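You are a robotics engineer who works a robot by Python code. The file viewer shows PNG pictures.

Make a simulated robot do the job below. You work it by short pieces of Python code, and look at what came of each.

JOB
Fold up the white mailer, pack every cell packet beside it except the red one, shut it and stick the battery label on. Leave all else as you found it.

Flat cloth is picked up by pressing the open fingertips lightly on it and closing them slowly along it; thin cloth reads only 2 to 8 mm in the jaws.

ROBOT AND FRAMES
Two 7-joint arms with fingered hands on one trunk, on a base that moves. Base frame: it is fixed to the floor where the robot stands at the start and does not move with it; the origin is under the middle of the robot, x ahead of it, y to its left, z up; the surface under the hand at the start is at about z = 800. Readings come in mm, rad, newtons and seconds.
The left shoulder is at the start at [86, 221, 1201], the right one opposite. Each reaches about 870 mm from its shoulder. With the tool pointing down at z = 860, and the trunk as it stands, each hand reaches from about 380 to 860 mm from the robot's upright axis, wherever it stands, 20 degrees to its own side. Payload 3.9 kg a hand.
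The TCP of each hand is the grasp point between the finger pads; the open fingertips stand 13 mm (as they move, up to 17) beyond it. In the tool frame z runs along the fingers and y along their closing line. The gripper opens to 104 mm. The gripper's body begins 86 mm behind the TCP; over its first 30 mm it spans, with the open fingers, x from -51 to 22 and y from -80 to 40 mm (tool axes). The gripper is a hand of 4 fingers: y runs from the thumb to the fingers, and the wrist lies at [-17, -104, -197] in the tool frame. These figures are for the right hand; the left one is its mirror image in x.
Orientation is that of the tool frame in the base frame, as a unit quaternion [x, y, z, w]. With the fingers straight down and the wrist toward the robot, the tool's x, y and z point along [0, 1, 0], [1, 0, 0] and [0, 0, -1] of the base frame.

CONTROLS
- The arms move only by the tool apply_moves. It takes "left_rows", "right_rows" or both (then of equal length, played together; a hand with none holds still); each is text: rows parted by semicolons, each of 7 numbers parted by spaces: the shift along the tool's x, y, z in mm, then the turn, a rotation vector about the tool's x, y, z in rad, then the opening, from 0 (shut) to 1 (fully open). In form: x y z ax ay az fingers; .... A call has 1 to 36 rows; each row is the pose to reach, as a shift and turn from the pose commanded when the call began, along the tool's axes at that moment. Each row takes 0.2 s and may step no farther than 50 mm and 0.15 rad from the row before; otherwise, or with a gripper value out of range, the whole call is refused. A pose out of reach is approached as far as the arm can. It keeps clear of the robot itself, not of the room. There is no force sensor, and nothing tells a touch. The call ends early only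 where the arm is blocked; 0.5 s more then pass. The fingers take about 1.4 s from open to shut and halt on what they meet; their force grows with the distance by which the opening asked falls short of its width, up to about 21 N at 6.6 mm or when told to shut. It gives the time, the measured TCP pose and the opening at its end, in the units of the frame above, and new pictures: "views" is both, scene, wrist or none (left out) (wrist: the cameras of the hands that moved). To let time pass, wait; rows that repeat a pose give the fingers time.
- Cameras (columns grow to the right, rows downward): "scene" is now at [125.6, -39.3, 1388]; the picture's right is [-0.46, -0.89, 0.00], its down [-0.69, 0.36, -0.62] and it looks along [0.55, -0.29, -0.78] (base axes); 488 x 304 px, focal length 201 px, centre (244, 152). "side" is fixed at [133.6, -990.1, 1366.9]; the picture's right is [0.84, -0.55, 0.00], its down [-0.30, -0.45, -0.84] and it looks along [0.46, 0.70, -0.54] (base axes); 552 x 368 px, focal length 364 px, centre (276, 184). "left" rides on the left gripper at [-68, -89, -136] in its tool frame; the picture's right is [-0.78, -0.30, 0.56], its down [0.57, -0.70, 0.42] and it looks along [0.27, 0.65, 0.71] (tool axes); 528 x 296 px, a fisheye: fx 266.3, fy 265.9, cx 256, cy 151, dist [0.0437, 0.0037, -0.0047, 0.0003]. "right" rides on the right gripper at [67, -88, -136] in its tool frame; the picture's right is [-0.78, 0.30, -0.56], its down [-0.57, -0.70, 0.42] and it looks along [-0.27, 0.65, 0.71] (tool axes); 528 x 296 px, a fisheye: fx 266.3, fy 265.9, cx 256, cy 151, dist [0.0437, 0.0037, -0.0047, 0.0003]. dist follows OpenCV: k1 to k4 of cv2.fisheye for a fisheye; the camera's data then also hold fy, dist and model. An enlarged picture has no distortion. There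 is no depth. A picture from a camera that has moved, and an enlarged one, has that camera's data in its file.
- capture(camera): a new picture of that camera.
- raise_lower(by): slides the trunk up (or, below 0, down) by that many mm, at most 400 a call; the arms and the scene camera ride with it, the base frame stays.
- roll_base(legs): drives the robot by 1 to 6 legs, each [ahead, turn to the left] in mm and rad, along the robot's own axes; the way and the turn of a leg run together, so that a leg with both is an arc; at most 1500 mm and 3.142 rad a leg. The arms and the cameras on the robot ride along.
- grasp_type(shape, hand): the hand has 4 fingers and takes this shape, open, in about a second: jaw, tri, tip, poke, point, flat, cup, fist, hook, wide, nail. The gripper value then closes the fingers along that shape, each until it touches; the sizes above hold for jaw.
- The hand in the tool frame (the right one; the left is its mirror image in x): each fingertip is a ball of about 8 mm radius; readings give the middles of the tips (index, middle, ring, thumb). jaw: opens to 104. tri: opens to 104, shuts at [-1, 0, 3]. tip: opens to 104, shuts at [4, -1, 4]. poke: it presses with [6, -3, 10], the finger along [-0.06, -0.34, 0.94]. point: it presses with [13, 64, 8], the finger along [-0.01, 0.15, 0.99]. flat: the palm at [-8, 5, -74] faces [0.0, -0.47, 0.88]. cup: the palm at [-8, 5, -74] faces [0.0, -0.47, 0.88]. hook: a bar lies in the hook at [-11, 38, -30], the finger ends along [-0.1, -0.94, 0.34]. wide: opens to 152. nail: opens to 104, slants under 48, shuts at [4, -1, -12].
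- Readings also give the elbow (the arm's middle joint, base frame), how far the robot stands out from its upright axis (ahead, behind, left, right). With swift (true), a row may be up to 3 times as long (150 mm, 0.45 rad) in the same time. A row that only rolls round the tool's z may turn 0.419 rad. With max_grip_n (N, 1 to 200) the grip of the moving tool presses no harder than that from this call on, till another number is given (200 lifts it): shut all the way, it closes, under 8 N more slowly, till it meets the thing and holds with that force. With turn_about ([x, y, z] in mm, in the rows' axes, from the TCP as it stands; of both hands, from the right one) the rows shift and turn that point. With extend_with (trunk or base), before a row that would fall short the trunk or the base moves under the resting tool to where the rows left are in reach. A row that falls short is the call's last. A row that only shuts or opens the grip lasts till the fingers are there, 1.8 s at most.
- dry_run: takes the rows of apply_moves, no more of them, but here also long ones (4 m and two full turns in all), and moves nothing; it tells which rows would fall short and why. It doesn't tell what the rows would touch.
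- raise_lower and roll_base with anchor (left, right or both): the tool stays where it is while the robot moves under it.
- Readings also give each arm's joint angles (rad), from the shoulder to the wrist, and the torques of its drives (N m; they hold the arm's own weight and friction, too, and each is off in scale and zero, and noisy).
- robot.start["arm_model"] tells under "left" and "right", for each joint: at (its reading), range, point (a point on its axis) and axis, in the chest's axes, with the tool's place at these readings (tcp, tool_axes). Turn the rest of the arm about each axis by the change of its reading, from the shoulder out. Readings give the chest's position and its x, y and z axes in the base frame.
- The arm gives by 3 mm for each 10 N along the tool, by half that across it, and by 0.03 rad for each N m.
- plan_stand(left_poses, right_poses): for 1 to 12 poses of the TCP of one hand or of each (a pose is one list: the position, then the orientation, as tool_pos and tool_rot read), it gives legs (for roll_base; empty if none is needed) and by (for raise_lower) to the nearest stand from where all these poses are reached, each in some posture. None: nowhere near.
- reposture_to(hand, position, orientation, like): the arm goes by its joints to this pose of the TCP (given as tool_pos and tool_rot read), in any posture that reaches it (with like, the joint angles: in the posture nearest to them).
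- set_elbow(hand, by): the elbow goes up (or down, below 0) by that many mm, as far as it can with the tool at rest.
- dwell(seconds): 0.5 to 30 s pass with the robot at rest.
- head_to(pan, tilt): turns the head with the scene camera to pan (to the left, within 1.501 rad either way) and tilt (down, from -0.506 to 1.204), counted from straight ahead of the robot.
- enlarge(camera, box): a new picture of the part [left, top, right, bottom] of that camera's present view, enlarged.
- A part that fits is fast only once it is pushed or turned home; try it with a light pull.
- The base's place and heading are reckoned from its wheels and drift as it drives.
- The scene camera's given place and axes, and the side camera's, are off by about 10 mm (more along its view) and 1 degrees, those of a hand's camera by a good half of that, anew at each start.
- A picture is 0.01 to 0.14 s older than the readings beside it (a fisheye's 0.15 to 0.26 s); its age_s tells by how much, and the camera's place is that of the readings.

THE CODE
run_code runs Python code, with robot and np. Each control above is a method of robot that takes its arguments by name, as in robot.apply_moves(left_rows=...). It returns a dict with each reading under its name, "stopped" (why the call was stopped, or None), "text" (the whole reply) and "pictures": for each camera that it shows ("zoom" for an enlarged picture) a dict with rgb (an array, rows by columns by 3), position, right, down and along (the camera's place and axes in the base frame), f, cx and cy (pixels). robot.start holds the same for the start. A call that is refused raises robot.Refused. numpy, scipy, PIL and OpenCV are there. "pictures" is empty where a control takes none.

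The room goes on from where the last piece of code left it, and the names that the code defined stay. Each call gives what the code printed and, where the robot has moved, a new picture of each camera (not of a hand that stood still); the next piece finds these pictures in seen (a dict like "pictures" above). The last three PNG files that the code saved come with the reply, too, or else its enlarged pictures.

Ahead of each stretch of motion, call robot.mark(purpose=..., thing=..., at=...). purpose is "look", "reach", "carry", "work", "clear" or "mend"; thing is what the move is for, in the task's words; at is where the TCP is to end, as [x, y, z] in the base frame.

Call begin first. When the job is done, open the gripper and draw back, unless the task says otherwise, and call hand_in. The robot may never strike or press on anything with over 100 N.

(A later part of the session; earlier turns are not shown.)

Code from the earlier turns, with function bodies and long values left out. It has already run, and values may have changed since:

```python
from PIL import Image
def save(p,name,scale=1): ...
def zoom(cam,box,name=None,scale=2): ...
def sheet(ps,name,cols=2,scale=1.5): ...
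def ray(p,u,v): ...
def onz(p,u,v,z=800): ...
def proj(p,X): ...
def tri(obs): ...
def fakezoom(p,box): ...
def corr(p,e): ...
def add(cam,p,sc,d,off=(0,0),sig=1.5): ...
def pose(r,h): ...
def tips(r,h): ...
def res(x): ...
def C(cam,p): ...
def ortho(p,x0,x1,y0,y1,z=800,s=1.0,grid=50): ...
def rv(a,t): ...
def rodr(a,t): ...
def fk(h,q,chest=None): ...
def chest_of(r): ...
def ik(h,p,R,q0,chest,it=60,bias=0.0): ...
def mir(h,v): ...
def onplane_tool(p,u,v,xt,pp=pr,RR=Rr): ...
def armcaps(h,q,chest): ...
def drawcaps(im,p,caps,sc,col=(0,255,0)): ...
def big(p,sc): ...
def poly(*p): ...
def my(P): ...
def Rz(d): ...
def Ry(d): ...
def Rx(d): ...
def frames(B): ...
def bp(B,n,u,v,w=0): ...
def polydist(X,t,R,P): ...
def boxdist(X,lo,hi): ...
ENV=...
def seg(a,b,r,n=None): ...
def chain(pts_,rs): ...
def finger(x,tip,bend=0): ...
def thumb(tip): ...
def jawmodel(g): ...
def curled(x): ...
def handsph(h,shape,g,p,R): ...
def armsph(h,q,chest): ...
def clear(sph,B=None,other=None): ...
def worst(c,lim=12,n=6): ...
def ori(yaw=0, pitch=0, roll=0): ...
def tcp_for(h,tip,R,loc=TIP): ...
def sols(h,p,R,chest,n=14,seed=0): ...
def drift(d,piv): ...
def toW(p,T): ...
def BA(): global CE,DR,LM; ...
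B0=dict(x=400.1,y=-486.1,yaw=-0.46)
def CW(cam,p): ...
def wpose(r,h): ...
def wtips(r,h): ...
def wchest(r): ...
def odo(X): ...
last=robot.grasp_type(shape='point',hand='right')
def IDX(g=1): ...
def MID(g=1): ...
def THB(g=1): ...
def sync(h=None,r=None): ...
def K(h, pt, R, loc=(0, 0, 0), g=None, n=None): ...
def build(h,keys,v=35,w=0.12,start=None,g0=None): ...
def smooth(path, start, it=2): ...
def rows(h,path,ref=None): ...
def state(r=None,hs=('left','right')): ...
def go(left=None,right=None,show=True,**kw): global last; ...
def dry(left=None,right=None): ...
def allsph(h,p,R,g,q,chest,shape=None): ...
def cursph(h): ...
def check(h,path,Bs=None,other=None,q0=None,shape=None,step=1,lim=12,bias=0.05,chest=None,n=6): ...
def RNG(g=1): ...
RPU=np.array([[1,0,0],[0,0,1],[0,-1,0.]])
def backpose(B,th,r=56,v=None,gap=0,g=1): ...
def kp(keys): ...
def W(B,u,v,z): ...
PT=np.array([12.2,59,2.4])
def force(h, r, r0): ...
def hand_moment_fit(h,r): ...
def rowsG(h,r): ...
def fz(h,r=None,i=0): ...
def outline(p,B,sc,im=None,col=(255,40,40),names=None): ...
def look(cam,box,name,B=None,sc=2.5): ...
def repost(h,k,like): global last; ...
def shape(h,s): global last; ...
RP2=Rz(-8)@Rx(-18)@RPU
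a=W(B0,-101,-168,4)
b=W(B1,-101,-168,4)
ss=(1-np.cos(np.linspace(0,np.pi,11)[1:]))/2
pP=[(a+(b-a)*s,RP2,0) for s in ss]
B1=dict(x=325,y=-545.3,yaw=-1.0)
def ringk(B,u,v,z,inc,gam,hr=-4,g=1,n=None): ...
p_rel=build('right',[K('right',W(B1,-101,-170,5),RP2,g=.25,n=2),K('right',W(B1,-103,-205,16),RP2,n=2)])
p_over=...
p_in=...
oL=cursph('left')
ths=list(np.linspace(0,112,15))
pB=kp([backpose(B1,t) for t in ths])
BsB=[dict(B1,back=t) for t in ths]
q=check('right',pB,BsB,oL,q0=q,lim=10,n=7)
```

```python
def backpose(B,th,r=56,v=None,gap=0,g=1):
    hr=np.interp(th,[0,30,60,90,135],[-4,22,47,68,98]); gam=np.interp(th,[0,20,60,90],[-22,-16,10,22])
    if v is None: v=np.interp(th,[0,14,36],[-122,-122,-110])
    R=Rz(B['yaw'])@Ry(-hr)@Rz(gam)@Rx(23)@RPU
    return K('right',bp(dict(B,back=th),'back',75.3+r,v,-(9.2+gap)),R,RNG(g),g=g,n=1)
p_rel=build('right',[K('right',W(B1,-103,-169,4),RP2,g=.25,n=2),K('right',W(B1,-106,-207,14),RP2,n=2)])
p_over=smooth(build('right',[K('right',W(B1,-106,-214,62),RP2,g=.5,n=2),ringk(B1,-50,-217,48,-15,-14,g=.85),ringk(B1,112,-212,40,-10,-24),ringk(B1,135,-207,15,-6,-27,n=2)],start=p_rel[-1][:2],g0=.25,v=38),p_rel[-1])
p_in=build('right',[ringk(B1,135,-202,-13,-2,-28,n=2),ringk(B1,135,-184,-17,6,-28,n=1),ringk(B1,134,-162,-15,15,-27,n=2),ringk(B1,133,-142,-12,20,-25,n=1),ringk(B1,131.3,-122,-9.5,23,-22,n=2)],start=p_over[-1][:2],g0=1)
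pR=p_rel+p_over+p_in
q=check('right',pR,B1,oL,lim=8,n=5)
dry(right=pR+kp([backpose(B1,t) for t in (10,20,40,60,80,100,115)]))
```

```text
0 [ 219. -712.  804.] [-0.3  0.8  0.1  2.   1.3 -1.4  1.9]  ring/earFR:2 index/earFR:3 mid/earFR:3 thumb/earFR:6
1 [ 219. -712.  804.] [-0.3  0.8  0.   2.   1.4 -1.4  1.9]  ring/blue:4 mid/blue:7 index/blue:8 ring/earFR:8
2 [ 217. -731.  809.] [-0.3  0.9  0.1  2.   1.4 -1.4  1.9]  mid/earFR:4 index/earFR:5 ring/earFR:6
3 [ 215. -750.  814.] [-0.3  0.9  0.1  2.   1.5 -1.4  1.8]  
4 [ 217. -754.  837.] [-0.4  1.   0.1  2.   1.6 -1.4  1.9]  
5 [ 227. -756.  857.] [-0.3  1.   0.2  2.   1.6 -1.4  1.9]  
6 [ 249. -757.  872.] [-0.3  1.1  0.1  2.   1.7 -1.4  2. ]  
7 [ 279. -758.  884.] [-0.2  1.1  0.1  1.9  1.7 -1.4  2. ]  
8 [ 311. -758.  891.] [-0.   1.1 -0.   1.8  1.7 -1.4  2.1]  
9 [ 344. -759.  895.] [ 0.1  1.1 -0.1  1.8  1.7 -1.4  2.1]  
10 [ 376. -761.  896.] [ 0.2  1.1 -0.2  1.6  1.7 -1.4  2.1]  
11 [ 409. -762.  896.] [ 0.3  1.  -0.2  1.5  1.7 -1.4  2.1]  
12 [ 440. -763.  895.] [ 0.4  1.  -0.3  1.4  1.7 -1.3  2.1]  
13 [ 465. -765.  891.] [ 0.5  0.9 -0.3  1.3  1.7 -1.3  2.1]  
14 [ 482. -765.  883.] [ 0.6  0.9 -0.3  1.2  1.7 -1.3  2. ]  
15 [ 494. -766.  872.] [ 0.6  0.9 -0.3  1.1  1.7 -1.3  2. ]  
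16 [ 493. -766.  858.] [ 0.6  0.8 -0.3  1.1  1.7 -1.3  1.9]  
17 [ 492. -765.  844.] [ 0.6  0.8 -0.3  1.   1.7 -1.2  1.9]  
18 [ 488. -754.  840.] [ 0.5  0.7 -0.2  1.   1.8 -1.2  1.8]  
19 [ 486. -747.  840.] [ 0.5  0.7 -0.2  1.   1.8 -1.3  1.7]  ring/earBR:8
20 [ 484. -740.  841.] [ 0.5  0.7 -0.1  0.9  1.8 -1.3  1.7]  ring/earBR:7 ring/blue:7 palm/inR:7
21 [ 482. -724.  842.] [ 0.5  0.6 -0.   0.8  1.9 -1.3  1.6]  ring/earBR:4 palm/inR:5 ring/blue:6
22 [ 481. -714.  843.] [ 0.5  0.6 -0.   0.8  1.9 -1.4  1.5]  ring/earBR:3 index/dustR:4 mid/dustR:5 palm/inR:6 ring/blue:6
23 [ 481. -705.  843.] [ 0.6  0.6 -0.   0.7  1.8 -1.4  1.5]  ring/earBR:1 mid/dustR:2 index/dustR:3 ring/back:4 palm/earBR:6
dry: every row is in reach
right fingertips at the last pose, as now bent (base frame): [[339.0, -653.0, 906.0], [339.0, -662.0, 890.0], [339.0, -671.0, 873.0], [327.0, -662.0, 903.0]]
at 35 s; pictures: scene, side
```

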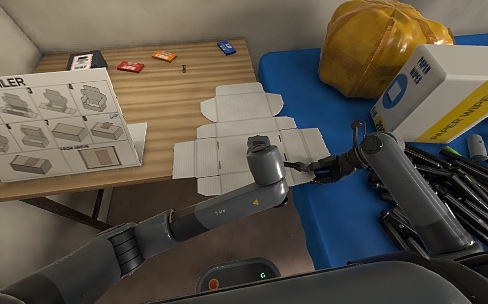

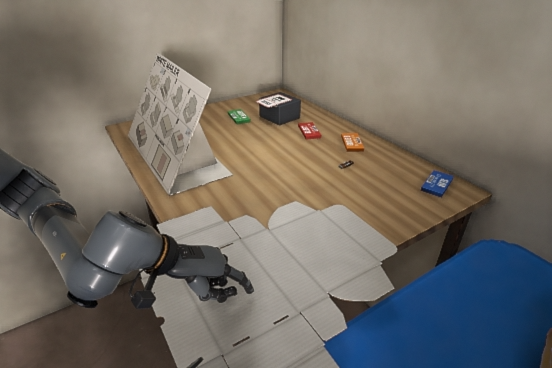

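```python
RH1=ori(-5,2,0)
pH=build('left',[K('left',W(B1,15,-41,8),RH1,PT,n=2),K('left',W(B1,15,-41,1.5),RH1,PT,n=2)])
robot.mark(purpose="work",thing="white mailer's floor (hold down)",at=odo(pH[-1][0]))
go(left=pH);print(fz('left'))
robot.mark(purpose="reach",thing="white mailer's back wall",at=odo(pR[-1][0]))
go(right=pR)
V1=look('scene',[170,60,400,230],'a.png',B1,3)
V2=look('right',[60,0,400,296],'b.png',None,2)
```

```text
left tcp [ 280.7 -570.8  804.8] err [-0.8 -1.6  3. ] rot err [-0.3 -0.8 -0. ] w 0.0 q [ 0.5   0.1  -1.19  1.64 -0.17 -1.48  1.27] el [50.5, -222.9, 944.2] 
   tips [[343.3, -589.1, 808.0], [272.0, -559.1, 860.3], [269.9, -538.9, 865.3], [307.7, -591.1, 833.0]] loc [[-12.7, 64.0, 0.0], [10.7, -6.9, -56.0], [30.6, -10.5, -61.2], [-18.0, 30.0, -26.7]] tau [8.04, -5.77, 3.31, 6.51, -0.48, 0.26, 0.2]
chest z 1193.8 clock 36.0 stopped None
resid [-0.8   0.17  0.02] Jz [-0.21  0.07  0.02] Fz 3.6
right tcp [ 480.5 -704.8  844.1] err [-0.4  0.2  0.7] rot err [-0.3 -0.2  0. ] w 101.4 q [ 0.58  0.49  0.15  0.75  1.68 -1.45  1.52] el [81.0, -770.3, 1001.6] 
   tips [[497.8, -686.1, 789.2], [476.8, -675.7, 791.9], [453.6, -669.1, 790.9], [475.9, -725.1, 900.8]] loc [[11.9, 59.3, 2.6], [-11.7, 58.6, 4.4], [-35.5, 59.7, 0.7], [0.3, -60.4, 1.5]] tau [14.03, 9.0, 2.69, 8.11, 0.85, -0.09, -0.04]
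chest z 1193.7 clock 43.0 stopped None
at 43 s; pictures: scene, right, left, side, a.png, b.png
```

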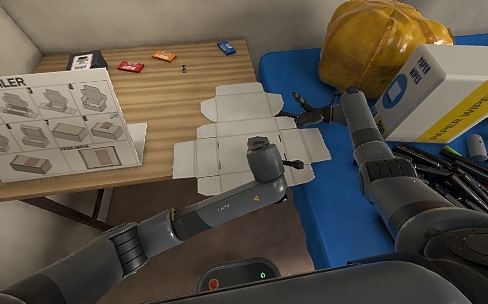

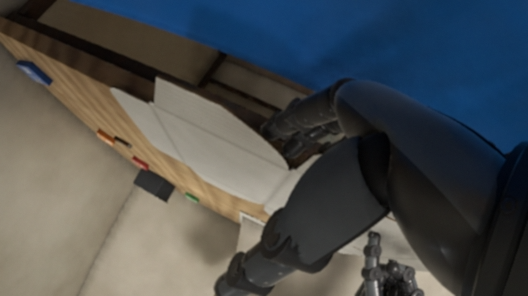

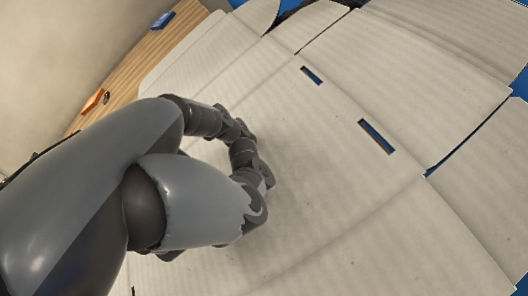

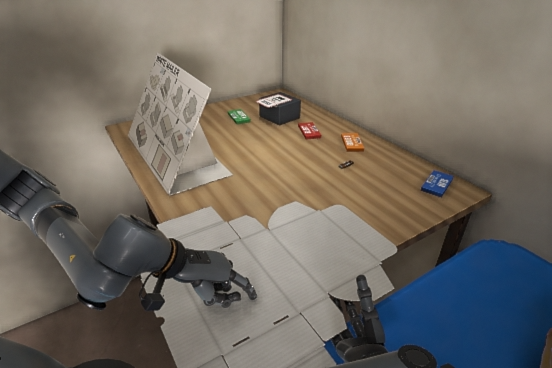

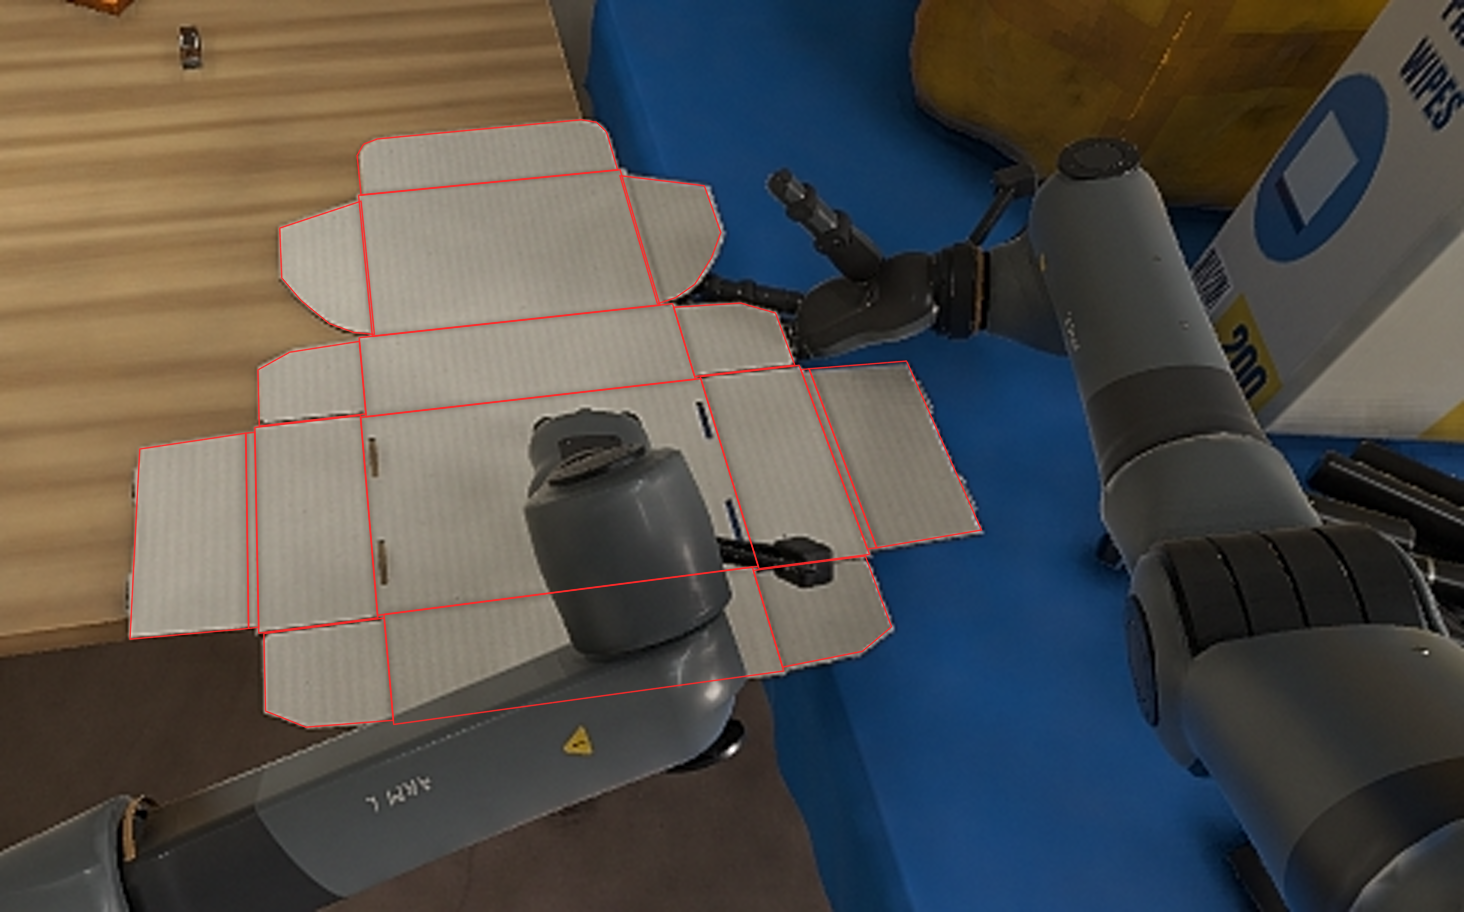

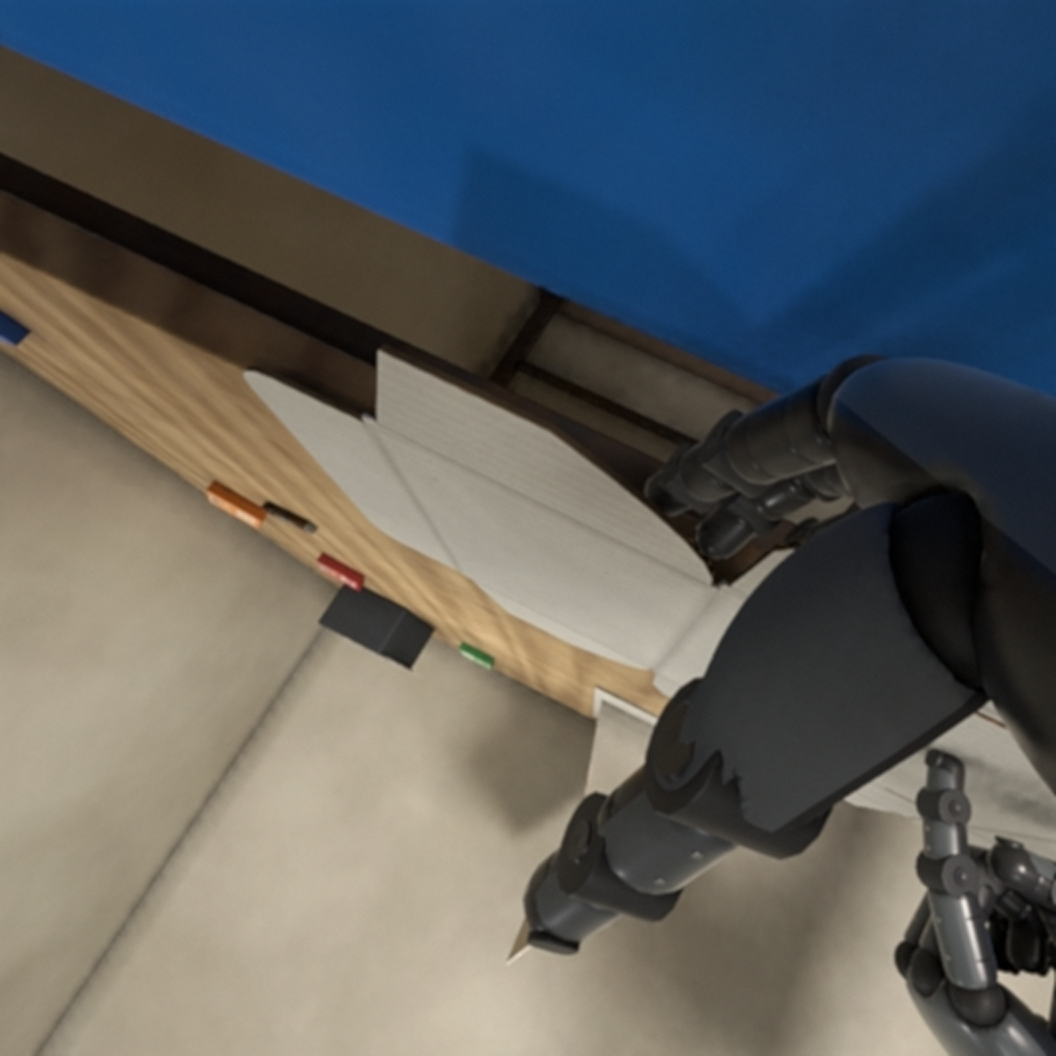

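```python
def backpose(B,th,r=56,v=-106,gap=0,g=1):
    hr=np.interp(th,[0,30,60,90,135],[-4,22,47,68,98]); gam=np.interp(th,[0,20,60,90],[-20,-13,10,22])
    R=Rz(B['yaw'])@Ry(-hr)@Rz(gam)@Rx(np.interp(th,[0,30],[23,25]))@RPU
    return K('right',bp(dict(B,back=th),'back',75.3+r,v,-(9.2+gap)),R,RNG(g),g=g,n=1)
ths=[0,0,5,11,18,25,32,39,45]
pB=kp([backpose(B1,0,v=-114,gap=1.5)]+[backpose(B1,t) for t in ths[1:]])
check('right',pB,[dict(B1,back=t) for t in ths],cursph('left'),lim=6,n=5)
dry(right=pB)
robot.mark(purpose="work",thing="white mailer's back wall",at=odo(pB[-1][0]))
go(right=pB);state(hs=('left',))
V1=look('scene',[170,60,400,230],'a.png',dict(B1,back=45),3)
V2=look('side',[170,150,450,368],'b.png',dict(B1,back=45),2.5)
```

```text
0 [ 482. -696.  844.] [ 0.6  0.5  0.1  0.7  1.7 -1.5  1.5]  palm/earBR:-1 ring/back:1 ring/earBR:1 mid/dustR:1 index/dustR:3
1 [ 482. -688.  845.] [ 0.6  0.5  0.1  0.7  1.7 -1.5  1.5]  palm/earBR:-9 ring/back:-0 mid/dustR:-0 ring/earBR:-0 index/dustR:1
2 [ 480. -688.  852.] [ 0.6  0.5  0.1  0.7  1.7 -1.5  1.4]  palm/earBR:-8 ring/back:-0 mid/dustR:-0 ring/earBR:0 mid/lid:1
3 [ 476. -687.  860.] [ 0.7  0.5  0.2  0.6  1.7 -1.5  1.3]  palm/earBR:-7 ring/back:-0 mid/dustR:0 ring/earBR:1 mid/lid:1
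4 [ 471. -686.  869.] [ 0.7  0.5  0.2  0.5  1.7 -1.6  1.1]  palm/earBR:-5 ring/back:-0 mid/dustR:1 mid/lid:1 ring/earBR:2
5 [ 465. -685.  877.] [ 0.8  0.5  0.3  0.4  1.6 -1.7  1. ] ERR 3 palm/earBR:-4 ring/back:-0 mid/dustR:1 mid/lid:1 ring/earBR:3
6 [ 458. -683.  886.] [ 0.9  0.5  0.3  0.3  1.6 -1.7  0.8] ERR 7 palm/earBR:-2 ring/back:-0 mid/dustR:1 mid/lid:1 ring/earBR:3
7 [ 450. -680.  893.] [ 0.8  0.5  0.3  0.5  1.6 -1.7  0.8] ERR 8 palm/earBR:-1 ring/back:-0 mid/lid:2 mid/dustR:2 ring/earBR:3
8 [ 443. -678.  899.] [ 0.9  0.5  0.2  0.3  1.6 -1.8  0.6] ERR 4 ring/back:-0 palm/earBR:1 mid/lid:2 mid/dustR:2 ring/earBR:3
dry: right hand would fall short: row 7, 8, 9 (row 7: the arm is stretched; short by 6.0 mm and 0.105 rad; the last pose is in reach with the trunk moved by -150.0 mm; with extend_with the robot looks for a place from which the rows are in reach)
right fingertips at the last pose, as now bent (base frame): [[486.0, -650.0, 862.0], [467.0, -649.0, 850.0], [449.0, -652.0, 834.0], [415.0, -701.0, 945.0]]
right tcp [ 466.7 -684.7  874.6] err [ 23.7  -6.7 -24.5] rot err [  5.   18.8 -12.3] w 101.3 q [ 0.85  0.48  0.33  0.3   1.53 -1.65  0.97] el [136.6, -760.6, 1063.4] 
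   tips [[496.9, -661.8, 827.6], [476.9, -655.5, 821.3], [453.0, -652.9, 813.4], [447.0, -707.1, 927.1]] loc [[11.1, 59.3, 2.2], [-10.8, 60.6, 3.4], [-35.9, 60.4, 0.2], [0.3, -60.4, 1.5]] tau [17.38, 8.55, 1.47, 8.17, 1.61, -1.21, -0.09]
chest z 1194.1 clock 44.8 stopped None
left tcp [ 282. -571.  807.] err [ 0.5 -1.8  5.2] rot err [-0.5 -1.5 -0. ] w 0.0 q [ 0.5   0.1  -1.19  1.64 -0.18 -1.48  1.28] el [51.2, -220.6, 943.4] 
   tips [[344.5, -589.2, 811.0], [272.7, -559.1, 862.4], [270.6, -538.9, 867.2], [308.7, -591.2, 835.6]] loc [[-12.7, 64.0, 0.0], [10.7, -6.9, -56.0], [30.6, -10.5, -61.2], [-18.0, 30.0, -26.7]] tau [6.67, -5.22, 2.61, 4.85, 0.26, 0.04, 0.13]
chest z 1194.1 clock 44.8 stopped None
at 45 s; pictures: scene, right, side, a.png, b.png
```

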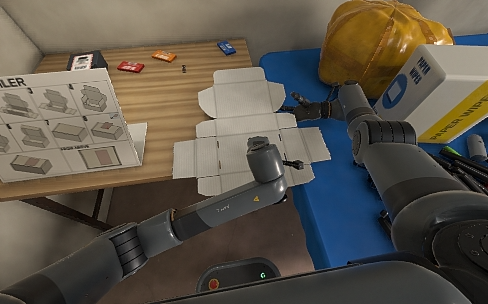

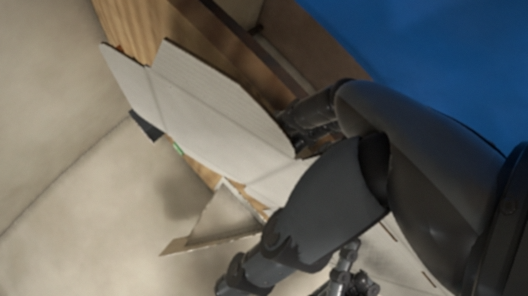

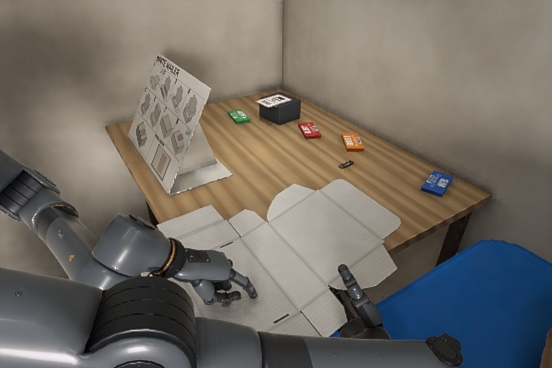

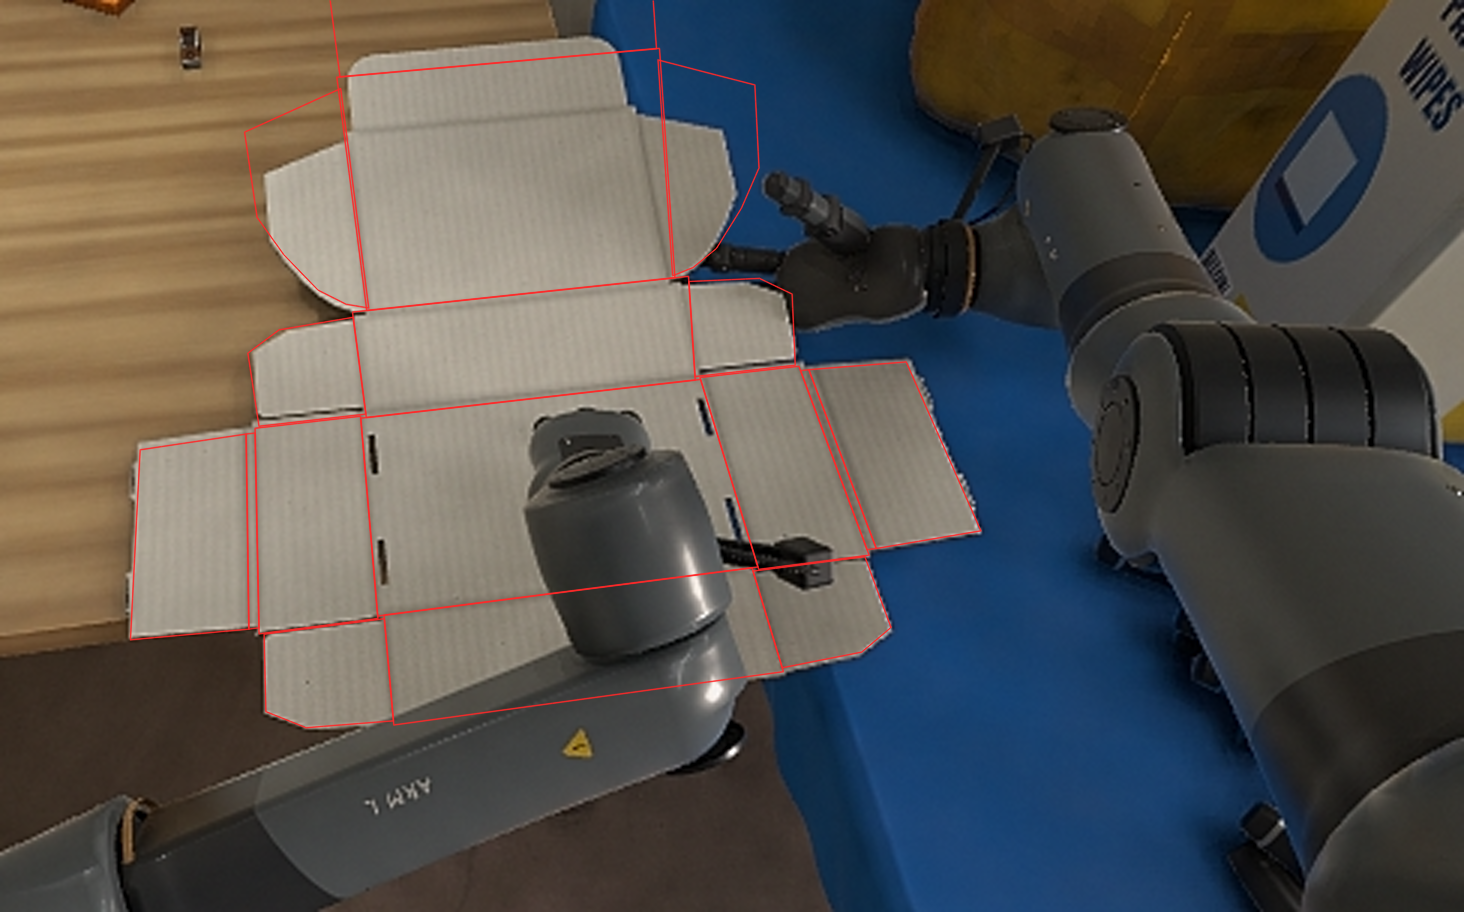

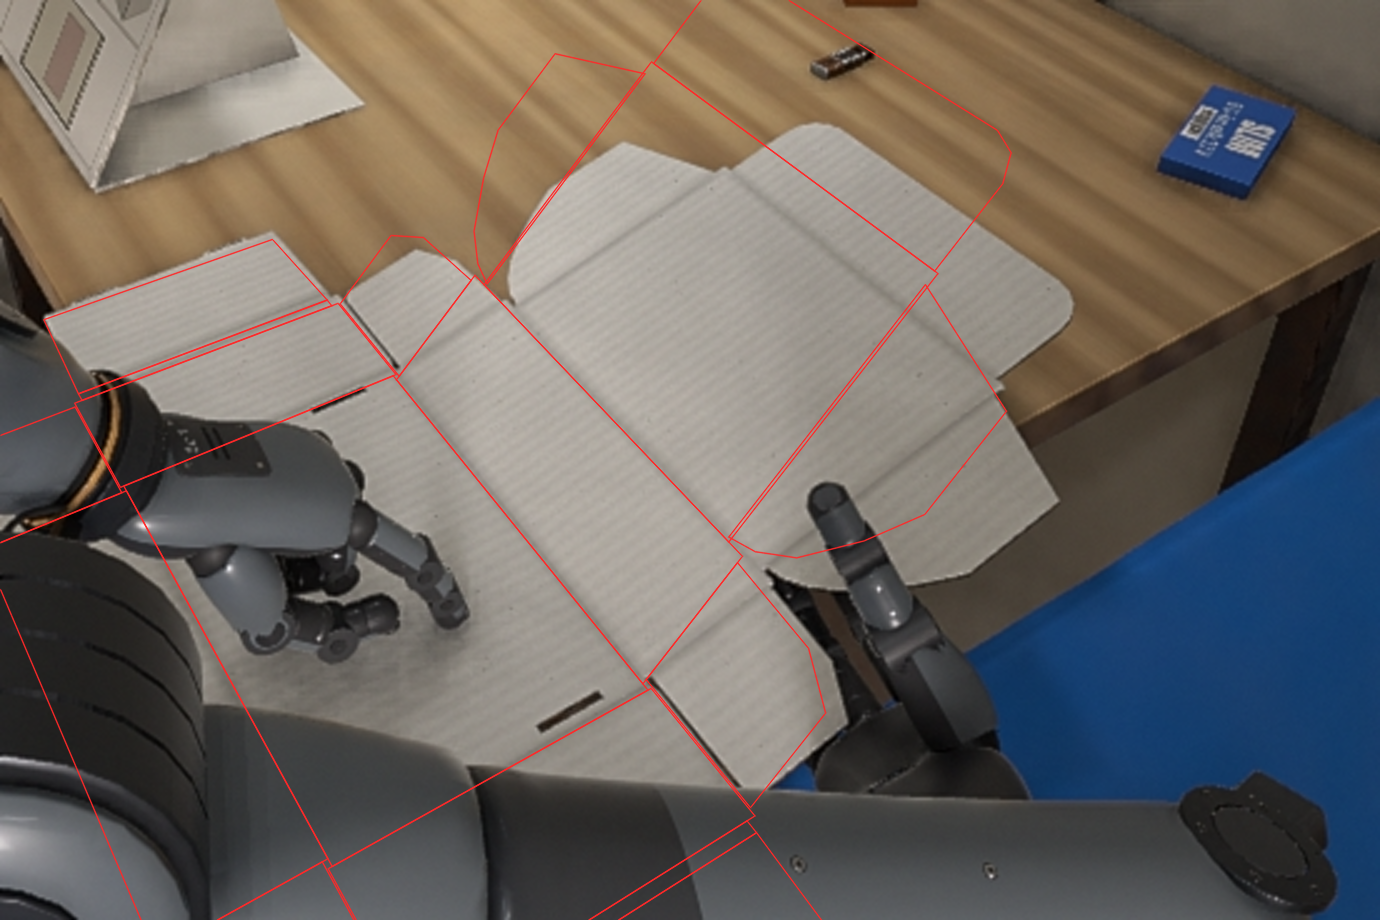

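```python
print(last['text'][-400:])
print(robot.dry_run(right_rows='0 0 0 0 0 0 1')['text'],tips(last,'right'))
sync('right')
def dry(left=None,right=None):
    kw={}
    for h,p in (('left',left),('right',right)):
        if p:
            st=int(np.ceil(len(p)/36));kw[h+'_rows']=rows(h,p[::-1][::st][::-1])
    t=robot.dry_run(**kw)['text'];print('dry:',t.split('\n')[0] if 'every row is in reach' in t else t);return 'every row is in reach' in t
def backpose(B,th,r=56,v=-108,gap=0,g=1):
    hr=np.interp(th,[0,30,60,90,135],[-4,21,46,69,100]); gam=np.interp(th,[0,24,35,50,70,90],[-20,-13,-14,-9,5,20])
    R=Rz(B['yaw'])@Ry(-hr)@Rz(gam)@Rx(25)@RPU
    return K('right',bp(dict(B,back=th),'back',75.3+r,v,-(8.7+gap)),R,RNG(g),g=g,n=1)
ths=list(np.arange(30,121,6.4))
pB=kp([backpose(B1,t) for t in ths])
check('right',pB,[dict(B1,back=t) for t in ths],cursph('left'),lim=9,n=7)
dry(right=pB)
for t in (105,112,120,126): print(t,worst(clear(cursph('left'),dict(B1,back=t)),30))
```

```text
is stretched; short by 3.0 mm and 0.052 rad)
right joints allow a turn about the tool's z of: [0.0, -0.175]
trunk travel left (down, up): [-646.0, 294.0]
robot x, y, heading: [-171.6, -428.4, -0.013]
stands out: [691.0, 241.0, 291.0, 508.0]
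chest position: [-175.6, -427.0, 1194.1]
chest axes: [[0.9999, -0.0145, 0.0005], [0.0145, 0.9999, 0.0001], [-0.0005, 0.0, 1.0]]
head pan, tilt: [-0.152, 1.002]
every row is in reach
right fingertips at the last pose, as now bent (base frame): [[501.0, -661.0, 827.0], [480.0, -654.0, 821.0], [457.0, -652.0, 814.0], [450.0, -707.0, 926.0]] [[ 500.76 -661.61  827.64]
 [ 480.79 -655.01  821.29]
 [ 456.9  -652.19  813.43]
 [ 450.3  -706.33  927.14]]
0 [ 458. -689.  882.] [ 1.   0.5  0.4  0.1  1.5 -1.6  0.8]  palm/earBR:-4 ring/back:-1 ring/earBR:1 mid/dustR:1 mid/lid:2 mid/back:4 index/dustR:5
1 [ 449. -688.  888.] [ 0.9  0.5  0.5  0.1  1.5 -1.7  0.7] ERR 6 palm/earBR:-4 ring/back:-1 ring/earBR:1 mid/dustR:2 mid/lid:3 mid/back:5 index/dustR:6
2 [ 442. -687.  894.] [ 1.   0.5  0.6  0.1  1.3 -1.7  0.6] ERR 6 palm/earBR:-3 ring/back:-1 ring/earBR:1 mid/dustR:2 mid/lid:3 mid/back:5 index/dustR:6
3 [ 433. -686.  899.] [ 1.   0.5  1.3  0.1  0.6 -1.7  0.5] ERR 8 palm/earBR:-2 ring/back:-1 ring/earBR:1 mid/dustR:3 mid/lid:3 mid/back:5 index/dustR:7
4 [ 425. -683.  905.] [ 1.   0.5  2.3  0.1 -0.5 -1.8  0.4] ERR 7 palm/earBR:-1 ring/back:-1 ring/earBR:1 mid/dustR:3 mid/lid:3 mid/back:6 ring/lid:8
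5 [ 416. -681.  909.] [ 1.2  0.4  2.5  0.4 -0.7 -1.9  0.1]  ring/back:-1 palm/earBR:1 ring/earBR:1 mid/lid:3 mid/dustR:3 mid/back:6 ring/lid:8
6 [ 406. -678.  912.] [ 1.2  0.3  2.3  0.5 -0.6 -2.   0. ]  ring/back:-1 ring/earBR:1 mid/lid:4 mid/dustR:4 palm/earBR:4 mid/back:6 ring/lid:8
7 [ 397. -674.  915.] [ 1.3  0.3  2.3  0.6 -0.7 -2.  -0.1]  ring/back:-1 ring/earBR:1 mid/lid:4 mid/dustR:5 mid/back:6 ring/lid:8
8 [ 386. -671.  916.] [ 1.4  0.3  2.3  0.8 -0.8 -2.  -0.2]  ring/back:-1 ring/earBR:1 mid/lid:5 mid/dustR:5 mid/back:6 ring/lid:8
9 [ 376. -667.  916.] [ 1.4  0.2  2.3  0.9 -0.9 -2.  -0.4]  ring/back:-1 ring/earBR:1 mid/lid:5 mid/back:6 mid/dustR:6 ring/lid:8
10 [ 365. -666.  914.] [ 1.5  0.2  2.3  1.  -0.9 -2.  -0.5]  ring/back:-1 ring/earBR:1 mid/lid:6 mid/back:7 mid/dustR:7 ring/lid:8
11 [ 354. -666.  911.] [ 1.5  0.2  2.3  1.1 -0.9 -2.  -0.6]  ring/back:-1 ring/earBR:1 mid/lid:6 mid/back:7 mid/dustR:8 ring/lid:8
12 [ 344. -666.  907.] [ 1.5  0.1  2.4  1.1 -0.9 -2.  -0.7]  ring/back:-1 ring/earBR:1 mid/lid:7 mid/back:8 ring/lid:8 mid/dustR:8
13 [ 334. -665.  903.] [ 1.5  0.1  2.4  1.2 -0.9 -2.  -0.9]  ring/back:-1 ring/earBR:1 mid/lid:8 thumb/dustR:8 ring/lid:8 mid/back:8
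14 [ 325. -665.  897.] [ 1.5  0.1  2.4  1.2 -0.9 -2.  -1. ]  ring/back:-1 ring/earBR:1 thumb/dustR:6 ring/lid:8 mid/lid:8 mid/back:9
dry: every row is in reach
105 index/base:-2 index/table:1 thumb/base:20 thumb/table:23 index/leg:26
112 index/base:-2 index/table:1 thumb/base:20 thumb/table:23 index/leg:26
120 index/base:-2 index/table:1 thumb/base:20 palm/lid:22 index/lid:22 index/back:23
126 index/base:-2 index/table:1 palm/lid:8 ring/lid:11 mid/lid:12 index/lid:13
at 45 s; pictures: scene, side
```

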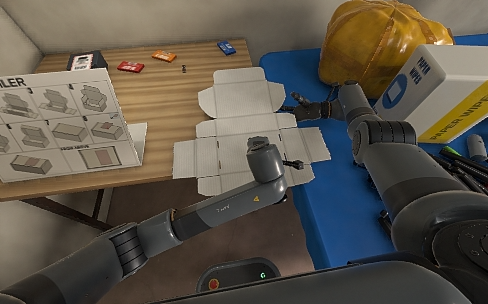

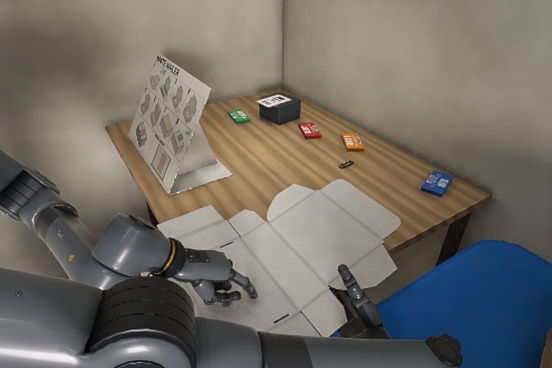

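```python
chest=wchest(last);qc=np.array([0.6,0.5,0.15,0.75,1.68,-1.45,1.2])
def bpose(B,th,hr,gam,inc,r=56,v=-108,gap=0,g=1):
    return K('right',bp(dict(B,back=th),'back',75.3+r,v,-(8.7+gap)),Rz(B['yaw'])@Ry(-hr)@Rz(gam)@Rx(inc)@RPU,RNG(g),g=g,n=1)
for th,hr in ((32,24),(45,35),(60,46)):
  for gam,inc,v in ((-13,25,-108),(-20,25,-112),(-20,20,-112),(-27,22,-114),(-13,18,-110),(-5,18,-110)):
    k=bpose(B1,th,hr,gam,inc,v=v);q,e=ik('right',k['p'],k['R'],qc,chest,it=40)
    print(th,gam,inc,q.round(2),round(e),worst(clear(allsph('right',k['p'],k['R'],1,q,chest),dict(B1,back=th)),14,9).replace('ring/','r/').replace('mid/','m/').replace('index/','i/'))
```

```text
32 -13 25 [ 0.62  0.48  0.21  0.68  1.78 -1.59  1.  ] 0 palm/earBR:-3 r/back:-1 m/dustR:1 r/earBR:1 m/lid:2 i/dustR:4 m/back:4 m/earBR:6 i/lid:7
32 -20 25 [ 0.47  0.44  0.26  0.89  1.82 -1.49  1.08] 0 palm/earBR:-3 r/back:-1 r/earBR:-1 m/dustR:1 i/dustR:4 m/back:4 m/earBR:5 m/lid:6 palm/inR:9
32 -20 20 [ 0.39  0.44  0.23  1.07  1.77 -1.4   1.19] 0 palm/earBR:-5 r/earBR:-4 m/earBR:-1 r/back:-1 m/dustR:1 i/dustR:4 m/back:4 m/lid:6 r/lid:9
32 -27 22 [ 0.31  0.39  0.28  1.14  1.8  -1.33  1.19] 0 palm/earBR:-7 r/earBR:-4 r/back:-1 palm/outR:-0 m/earBR:0 wrist/pens:0 palm/inR:1 m/dustR:1 palm/brR:1
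32 -13 18 [ 0.47  0.48  0.17  1.    1.72 -1.47  1.17] 0 r/earBR:-6 palm/earBR:-4 r/back:-1 m/earBR:1 m/dustR:1 m/lid:3 i/dustR:4 m/back:4 r/lid:9
32 -5 18 [ 0.63  0.51  0.12  0.79  1.69 -1.59  1.07] 0 r/earBR:-4 palm/earBR:-2 r/back:-1 m/dustR:1 m/lid:2 m/back:4 i/dustR:4 m/earBR:5 i/lid:5
45 -13 25 [ 0.53  0.46  0.25  0.82  1.82 -1.59  0.87] 0 palm/earBR:-4 r/back:-1 r/earBR:1 m/dustR:2 m/lid:3 m/back:5 i/dustR:6 m/earBR:7 r/lid:8
45 -20 25 [ 0.43  0.42  0.3   0.93  1.87 -1.51  0.91] 0 palm/earBR:-4 r/back:-1 r/earBR:-1 m/dustR:2 m/back:5 m/earBR:5 i/dustR:5 m/lid:7 wrist/pens:8
45 -20 20 [ 0.34  0.41  0.28  1.12  1.82 -1.42  1.01] 0 r/earBR:-5 palm/earBR:-4 m/earBR:-1 r/back:-1 m/dustR:2 m/back:5 i/dustR:6 m/lid:7 r/lid:9
45 -27 22 [ 0.29  0.36  0.33  1.14  1.87 -1.38  0.99] 0 wrist/pens:-15 palm/earBR:-7 r/earBR:-5 r/back:-1 m/earBR:-0 palm/outR:0 palm/inR:1 palm/brR:1 m/dustR:2
45 -13 18 [ 0.39  0.45  0.22  1.11  1.76 -1.46  1.02] 0 r/earBR:-6 palm/earBR:-3 r/back:-1 m/earBR:1 m/dustR:2 m/lid:4 m/back:5 i/dustR:6 r/lid:9
45 -5 18 [ 0.5   0.5   0.17  0.99  1.73 -1.55  0.97] 0 r/earBR:-4 palm/earBR:-2 r/back:-1 m/dustR:2 m/lid:3 m/back:5 m/earBR:6 i/dustR:6 i/lid:7
60 -13 25 [ 0.45  0.44  0.29  0.93  1.86 -1.6   0.73] 0 palm/earBR:-4 r/back:-1 r/earBR:1 m/dustR:3 m/lid:4 m/back:6 m/earBR:7 r/lid:8 i/dustR:9
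60 -20 25 [ 0.39  0.4   0.34  0.97  1.91 -1.56  0.73] 0 wrist/pens:-5 palm/earBR:-4 r/earBR:-1 r/back:-1 m/dustR:3 m/earBR:4 m/back:6 m/lid:8 i/dustR:8
60 -20 20 [ 0.3   0.38  0.32  1.16  1.87 -1.45  0.82] 0 r/earBR:-7 palm/earBR:-4 wrist/pens:-2 m/earBR:-1 r/back:-1 m/dustR:4 m/back:6 m/lid:8 i/dustR:9
60 -27 22 [ 0.28  0.34  0.37  1.12  1.93 -1.44  0.78] 0 wrist/pens:-28 r/earBR:-7 palm/earBR:-6 r/back:-1 m/earBR:-1 palm/inR:2 palm/brR:2 palm/outR:2 m/dustR:3
60 -13 18 [ 0.32  0.43  0.27  1.19  1.81 -1.46  0.85] 0 r/earBR:-7 palm/earBR:-3 r/back:-1 m/earBR:1 m/dustR:4 m/lid:5 m/back:6 r/lid:9 i/dustR:9
60 -5 18 [ 0.39  0.47  0.21  1.15  1.76 -1.52  0.84] 0 r/earBR:-5 palm/earBR:-2 r/back:-1 m/dustR:4 m/lid:4 m/back:6 m/earBR:6 r/lid:9 i/dustR:9
at 45 s; pictures: none, as the robot has not moved
```

```python
def backpose(B,th,r=56,v=-109,gap=0,g=1):
    return bpose(B,th,np.interp(th,[0,30,60,90,135],[-4,22,46,69,100]),np.interp(th,[24,35,50,70,90],[-13,-13,-8,6,20]),np.interp(th,[24,32,55,80],[23,21,21,25]),r,v,gap,g)
ths=list(np.arange(31,110,7.0))+[110]
pB=kp([backpose(B1,t) for t in ths])
pB2=kp([backpose(B1,t) for t in (104,96,88,80)])
check('right',pB+pB2,[dict(B1,back=t) for t in ths+[104,96,88,80]],cursph('left'),lim=3,n=5,step=2)
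if dry(right=pB+pB2):
    go(right=pB,views='both');PIC110=last['pictures'];state(hs=('left',))
    go(right=pB2);state(hs=('left',))
    Image.fromarray(outline(CW('side',PIC110['side']),dict(B1,back=110),2.5)).save('c.png')
    V1=look('scene',[170,40,400,230],'a.png',dict(B1,back=85),3)
    V2=look('side',[170,100,450,368],'b.png',dict(B1,back=85),2.5)
```

```text
0 [ 456. -686.  885.] [ 1.   0.5  0.7  0.1  1.2 -1.6  0.7] ERR 13 palm/earBR:-5 ring/earBR:-2 ring/back:-1 mid/dustR:1 mid/lid:3
2 [ 438. -683.  898.] [ 1.   0.5  2.5  0.1 -0.7 -1.7  0.5] ERR 18 palm/earBR:-4 ring/earBR:-2 ring/back:-1 mid/dustR:2
4 [ 419. -679.  908.] [ 1.1  0.5  2.5  0.1 -0.8 -1.7  0.3] ERR 21 palm/earBR:-1 ring/back:-1 ring/earBR:1
6 [ 399. -675.  914.] [ 1.3  0.3  2.3  0.7 -0.7 -2.  -0.1]  ring/back:-1 ring/earBR:1
8 [ 377. -669.  916.] [ 1.4  0.2  2.3  0.9 -0.9 -2.  -0.4]  ring/back:-1 ring/earBR:1
10 [ 353. -667.  911.] [ 1.5  0.2  2.4  1.1 -0.9 -2.  -0.6]  ring/back:-1 ring/earBR:1
12 [ 339. -666.  905.] [ 1.5  0.1  2.4  1.1 -0.9 -2.  -0.8]  ring/back:-1 ring/earBR:1
14 [ 362. -667.  914.] [ 1.5  0.2  2.3  1.  -0.9 -2.  -0.6]  ring/back:-1 ring/earBR:1
16 [ 388. -672.  916.] [ 1.4  0.3  2.3  0.7 -0.8 -2.  -0.2]  ring/back:-1 ring/earBR:1
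dry: every row is in reach
right tcp [ 339.4 -667.5  905.8] err [ 0.4 -1.   0.7] rot err [ 0.1 -0.5  0.2] w 102.8 q [ 0.26  0.41  0.28  1.5   1.56 -1.7   0.32] el [-0.9, -770.3, 949.9] 
   tips [[389.5, -638.0, 901.2], [389.2, -645.2, 879.3], [389.8, -655.7, 857.1], [285.1, -689.3, 920.7]] loc [[11.4, 57.0, 4.2], [-11.5, 59.4, 3.8], [-35.7, 61.4, 0.2], [0.3, -60.4, 1.5]] tau [9.85, 6.9, 2.27, 7.95, 1.05, -0.7, 0.07]
chest z 1193.8 clock 48.1 stopped None
left tcp [ 282.7 -571.5  806.7] err [ 1.2 -2.3  4.9] rot err [-0.6 -0.9 -0.3] w 96.1 q [ 0.5   0.1  -1.19  1.64 -0.17 -1.47  1.28] el [51.2, -221.5, 943.2] 
   tips [[343.6, -590.4, 810.6], [274.0, -559.5, 862.2], [272.0, -539.3, 867.0], [309.6, -591.8, 835.1]] loc [[-13.2, 62.5, -0.6], [10.7, -6.9, -56.0], [30.6, -10.5, -61.2], [-18.0, 30.0, -26.7]] tau [7.87, -5.36, 3.74, 5.78, -0.38, -0.09, 0.2]
chest z 1193.8 clock 48.1 stopped None
right tcp [ 388.  -673.4  915.7] err [-0.3 -1.1 -0.2] rot err [ 0.1 -0.3  0.4] w 102.8 q [ 0.51  0.46  0.25  1.1   1.6  -1.78  0.55] el [64.5, -771.7, 989.7] 
   tips [[434.7, -644.2, 897.5], [425.9, -648.5, 875.5], [417.0, -655.7, 855.2], [341.7, -696.5, 947.0]] loc [[12.4, 56.5, 4.1], [-11.5, 59.4, 3.8], [-34.6, 60.1, 1.0], [0.3, -60.4, 1.5]] tau [13.02, 8.54, 2.53, 9.1, 1.12, -0.1, 0.03]
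chest z 1193.8 clock 49.4 stopped None
left tcp [ 282.3 -571.4  806.9] err [ 0.8 -2.2  5.1] rot err [-0.6 -0.9 -0.3] w 0.0 q [ 0.5   0.1  -1.19  1.64 -0.17 -1.47  1.28] el [52.9, -218.9, 944.6] 
   tips [[342.4, -590.5, 808.5], [273.6, -559.4, 862.4], [271.6, -539.2, 867.2], [309.2, -591.7, 835.3]] loc [[-13.5, 61.6, 1.7], [10.7, -6.9, -56.0], [30.6, -10.5, -61.2], [-18.0, 30.0, -26.7]] tau [8.1, -5.67, 3.88, 5.35, -0.3, -0.04, 0.15]
chest z 1193.8 clock 49.4 stopped None
Traceback (most recent call last):
  File "code35", line 11, in <module>
    Image.fromarray(outline(CW('side',PIC110['side']),dict(B1,back=110),2.5)).save('c.png')
                                      ~~~~~~^^^^^^^^
KeyError: 'side'
at 49 s; pictures: scene, right, side
```

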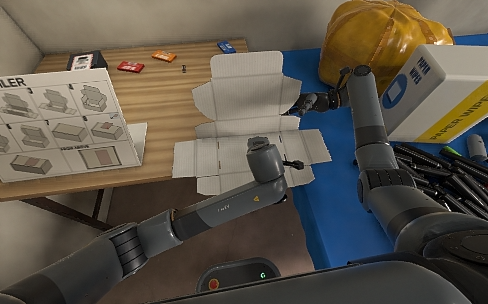

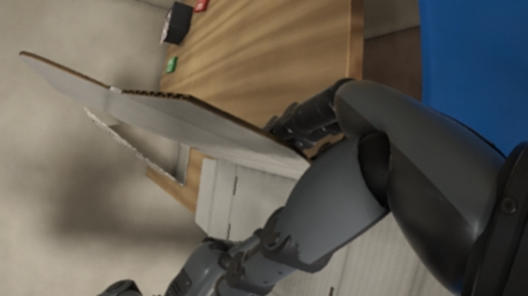

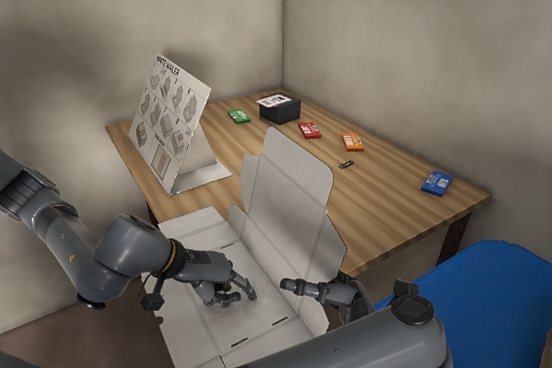

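```python
Image.fromarray(outline(CW('right',PIC110['right']),dict(B1,back=110),2.5)).save('c.png')
V1=look('scene',[170,40,400,230],'a.png',dict(B1,back=80),3)
V2=look('side',[170,100,450,368],'b.png',dict(B1,back=80),3)
```

```text
at 49 s; pictures: c.png, a.png, b.png
```

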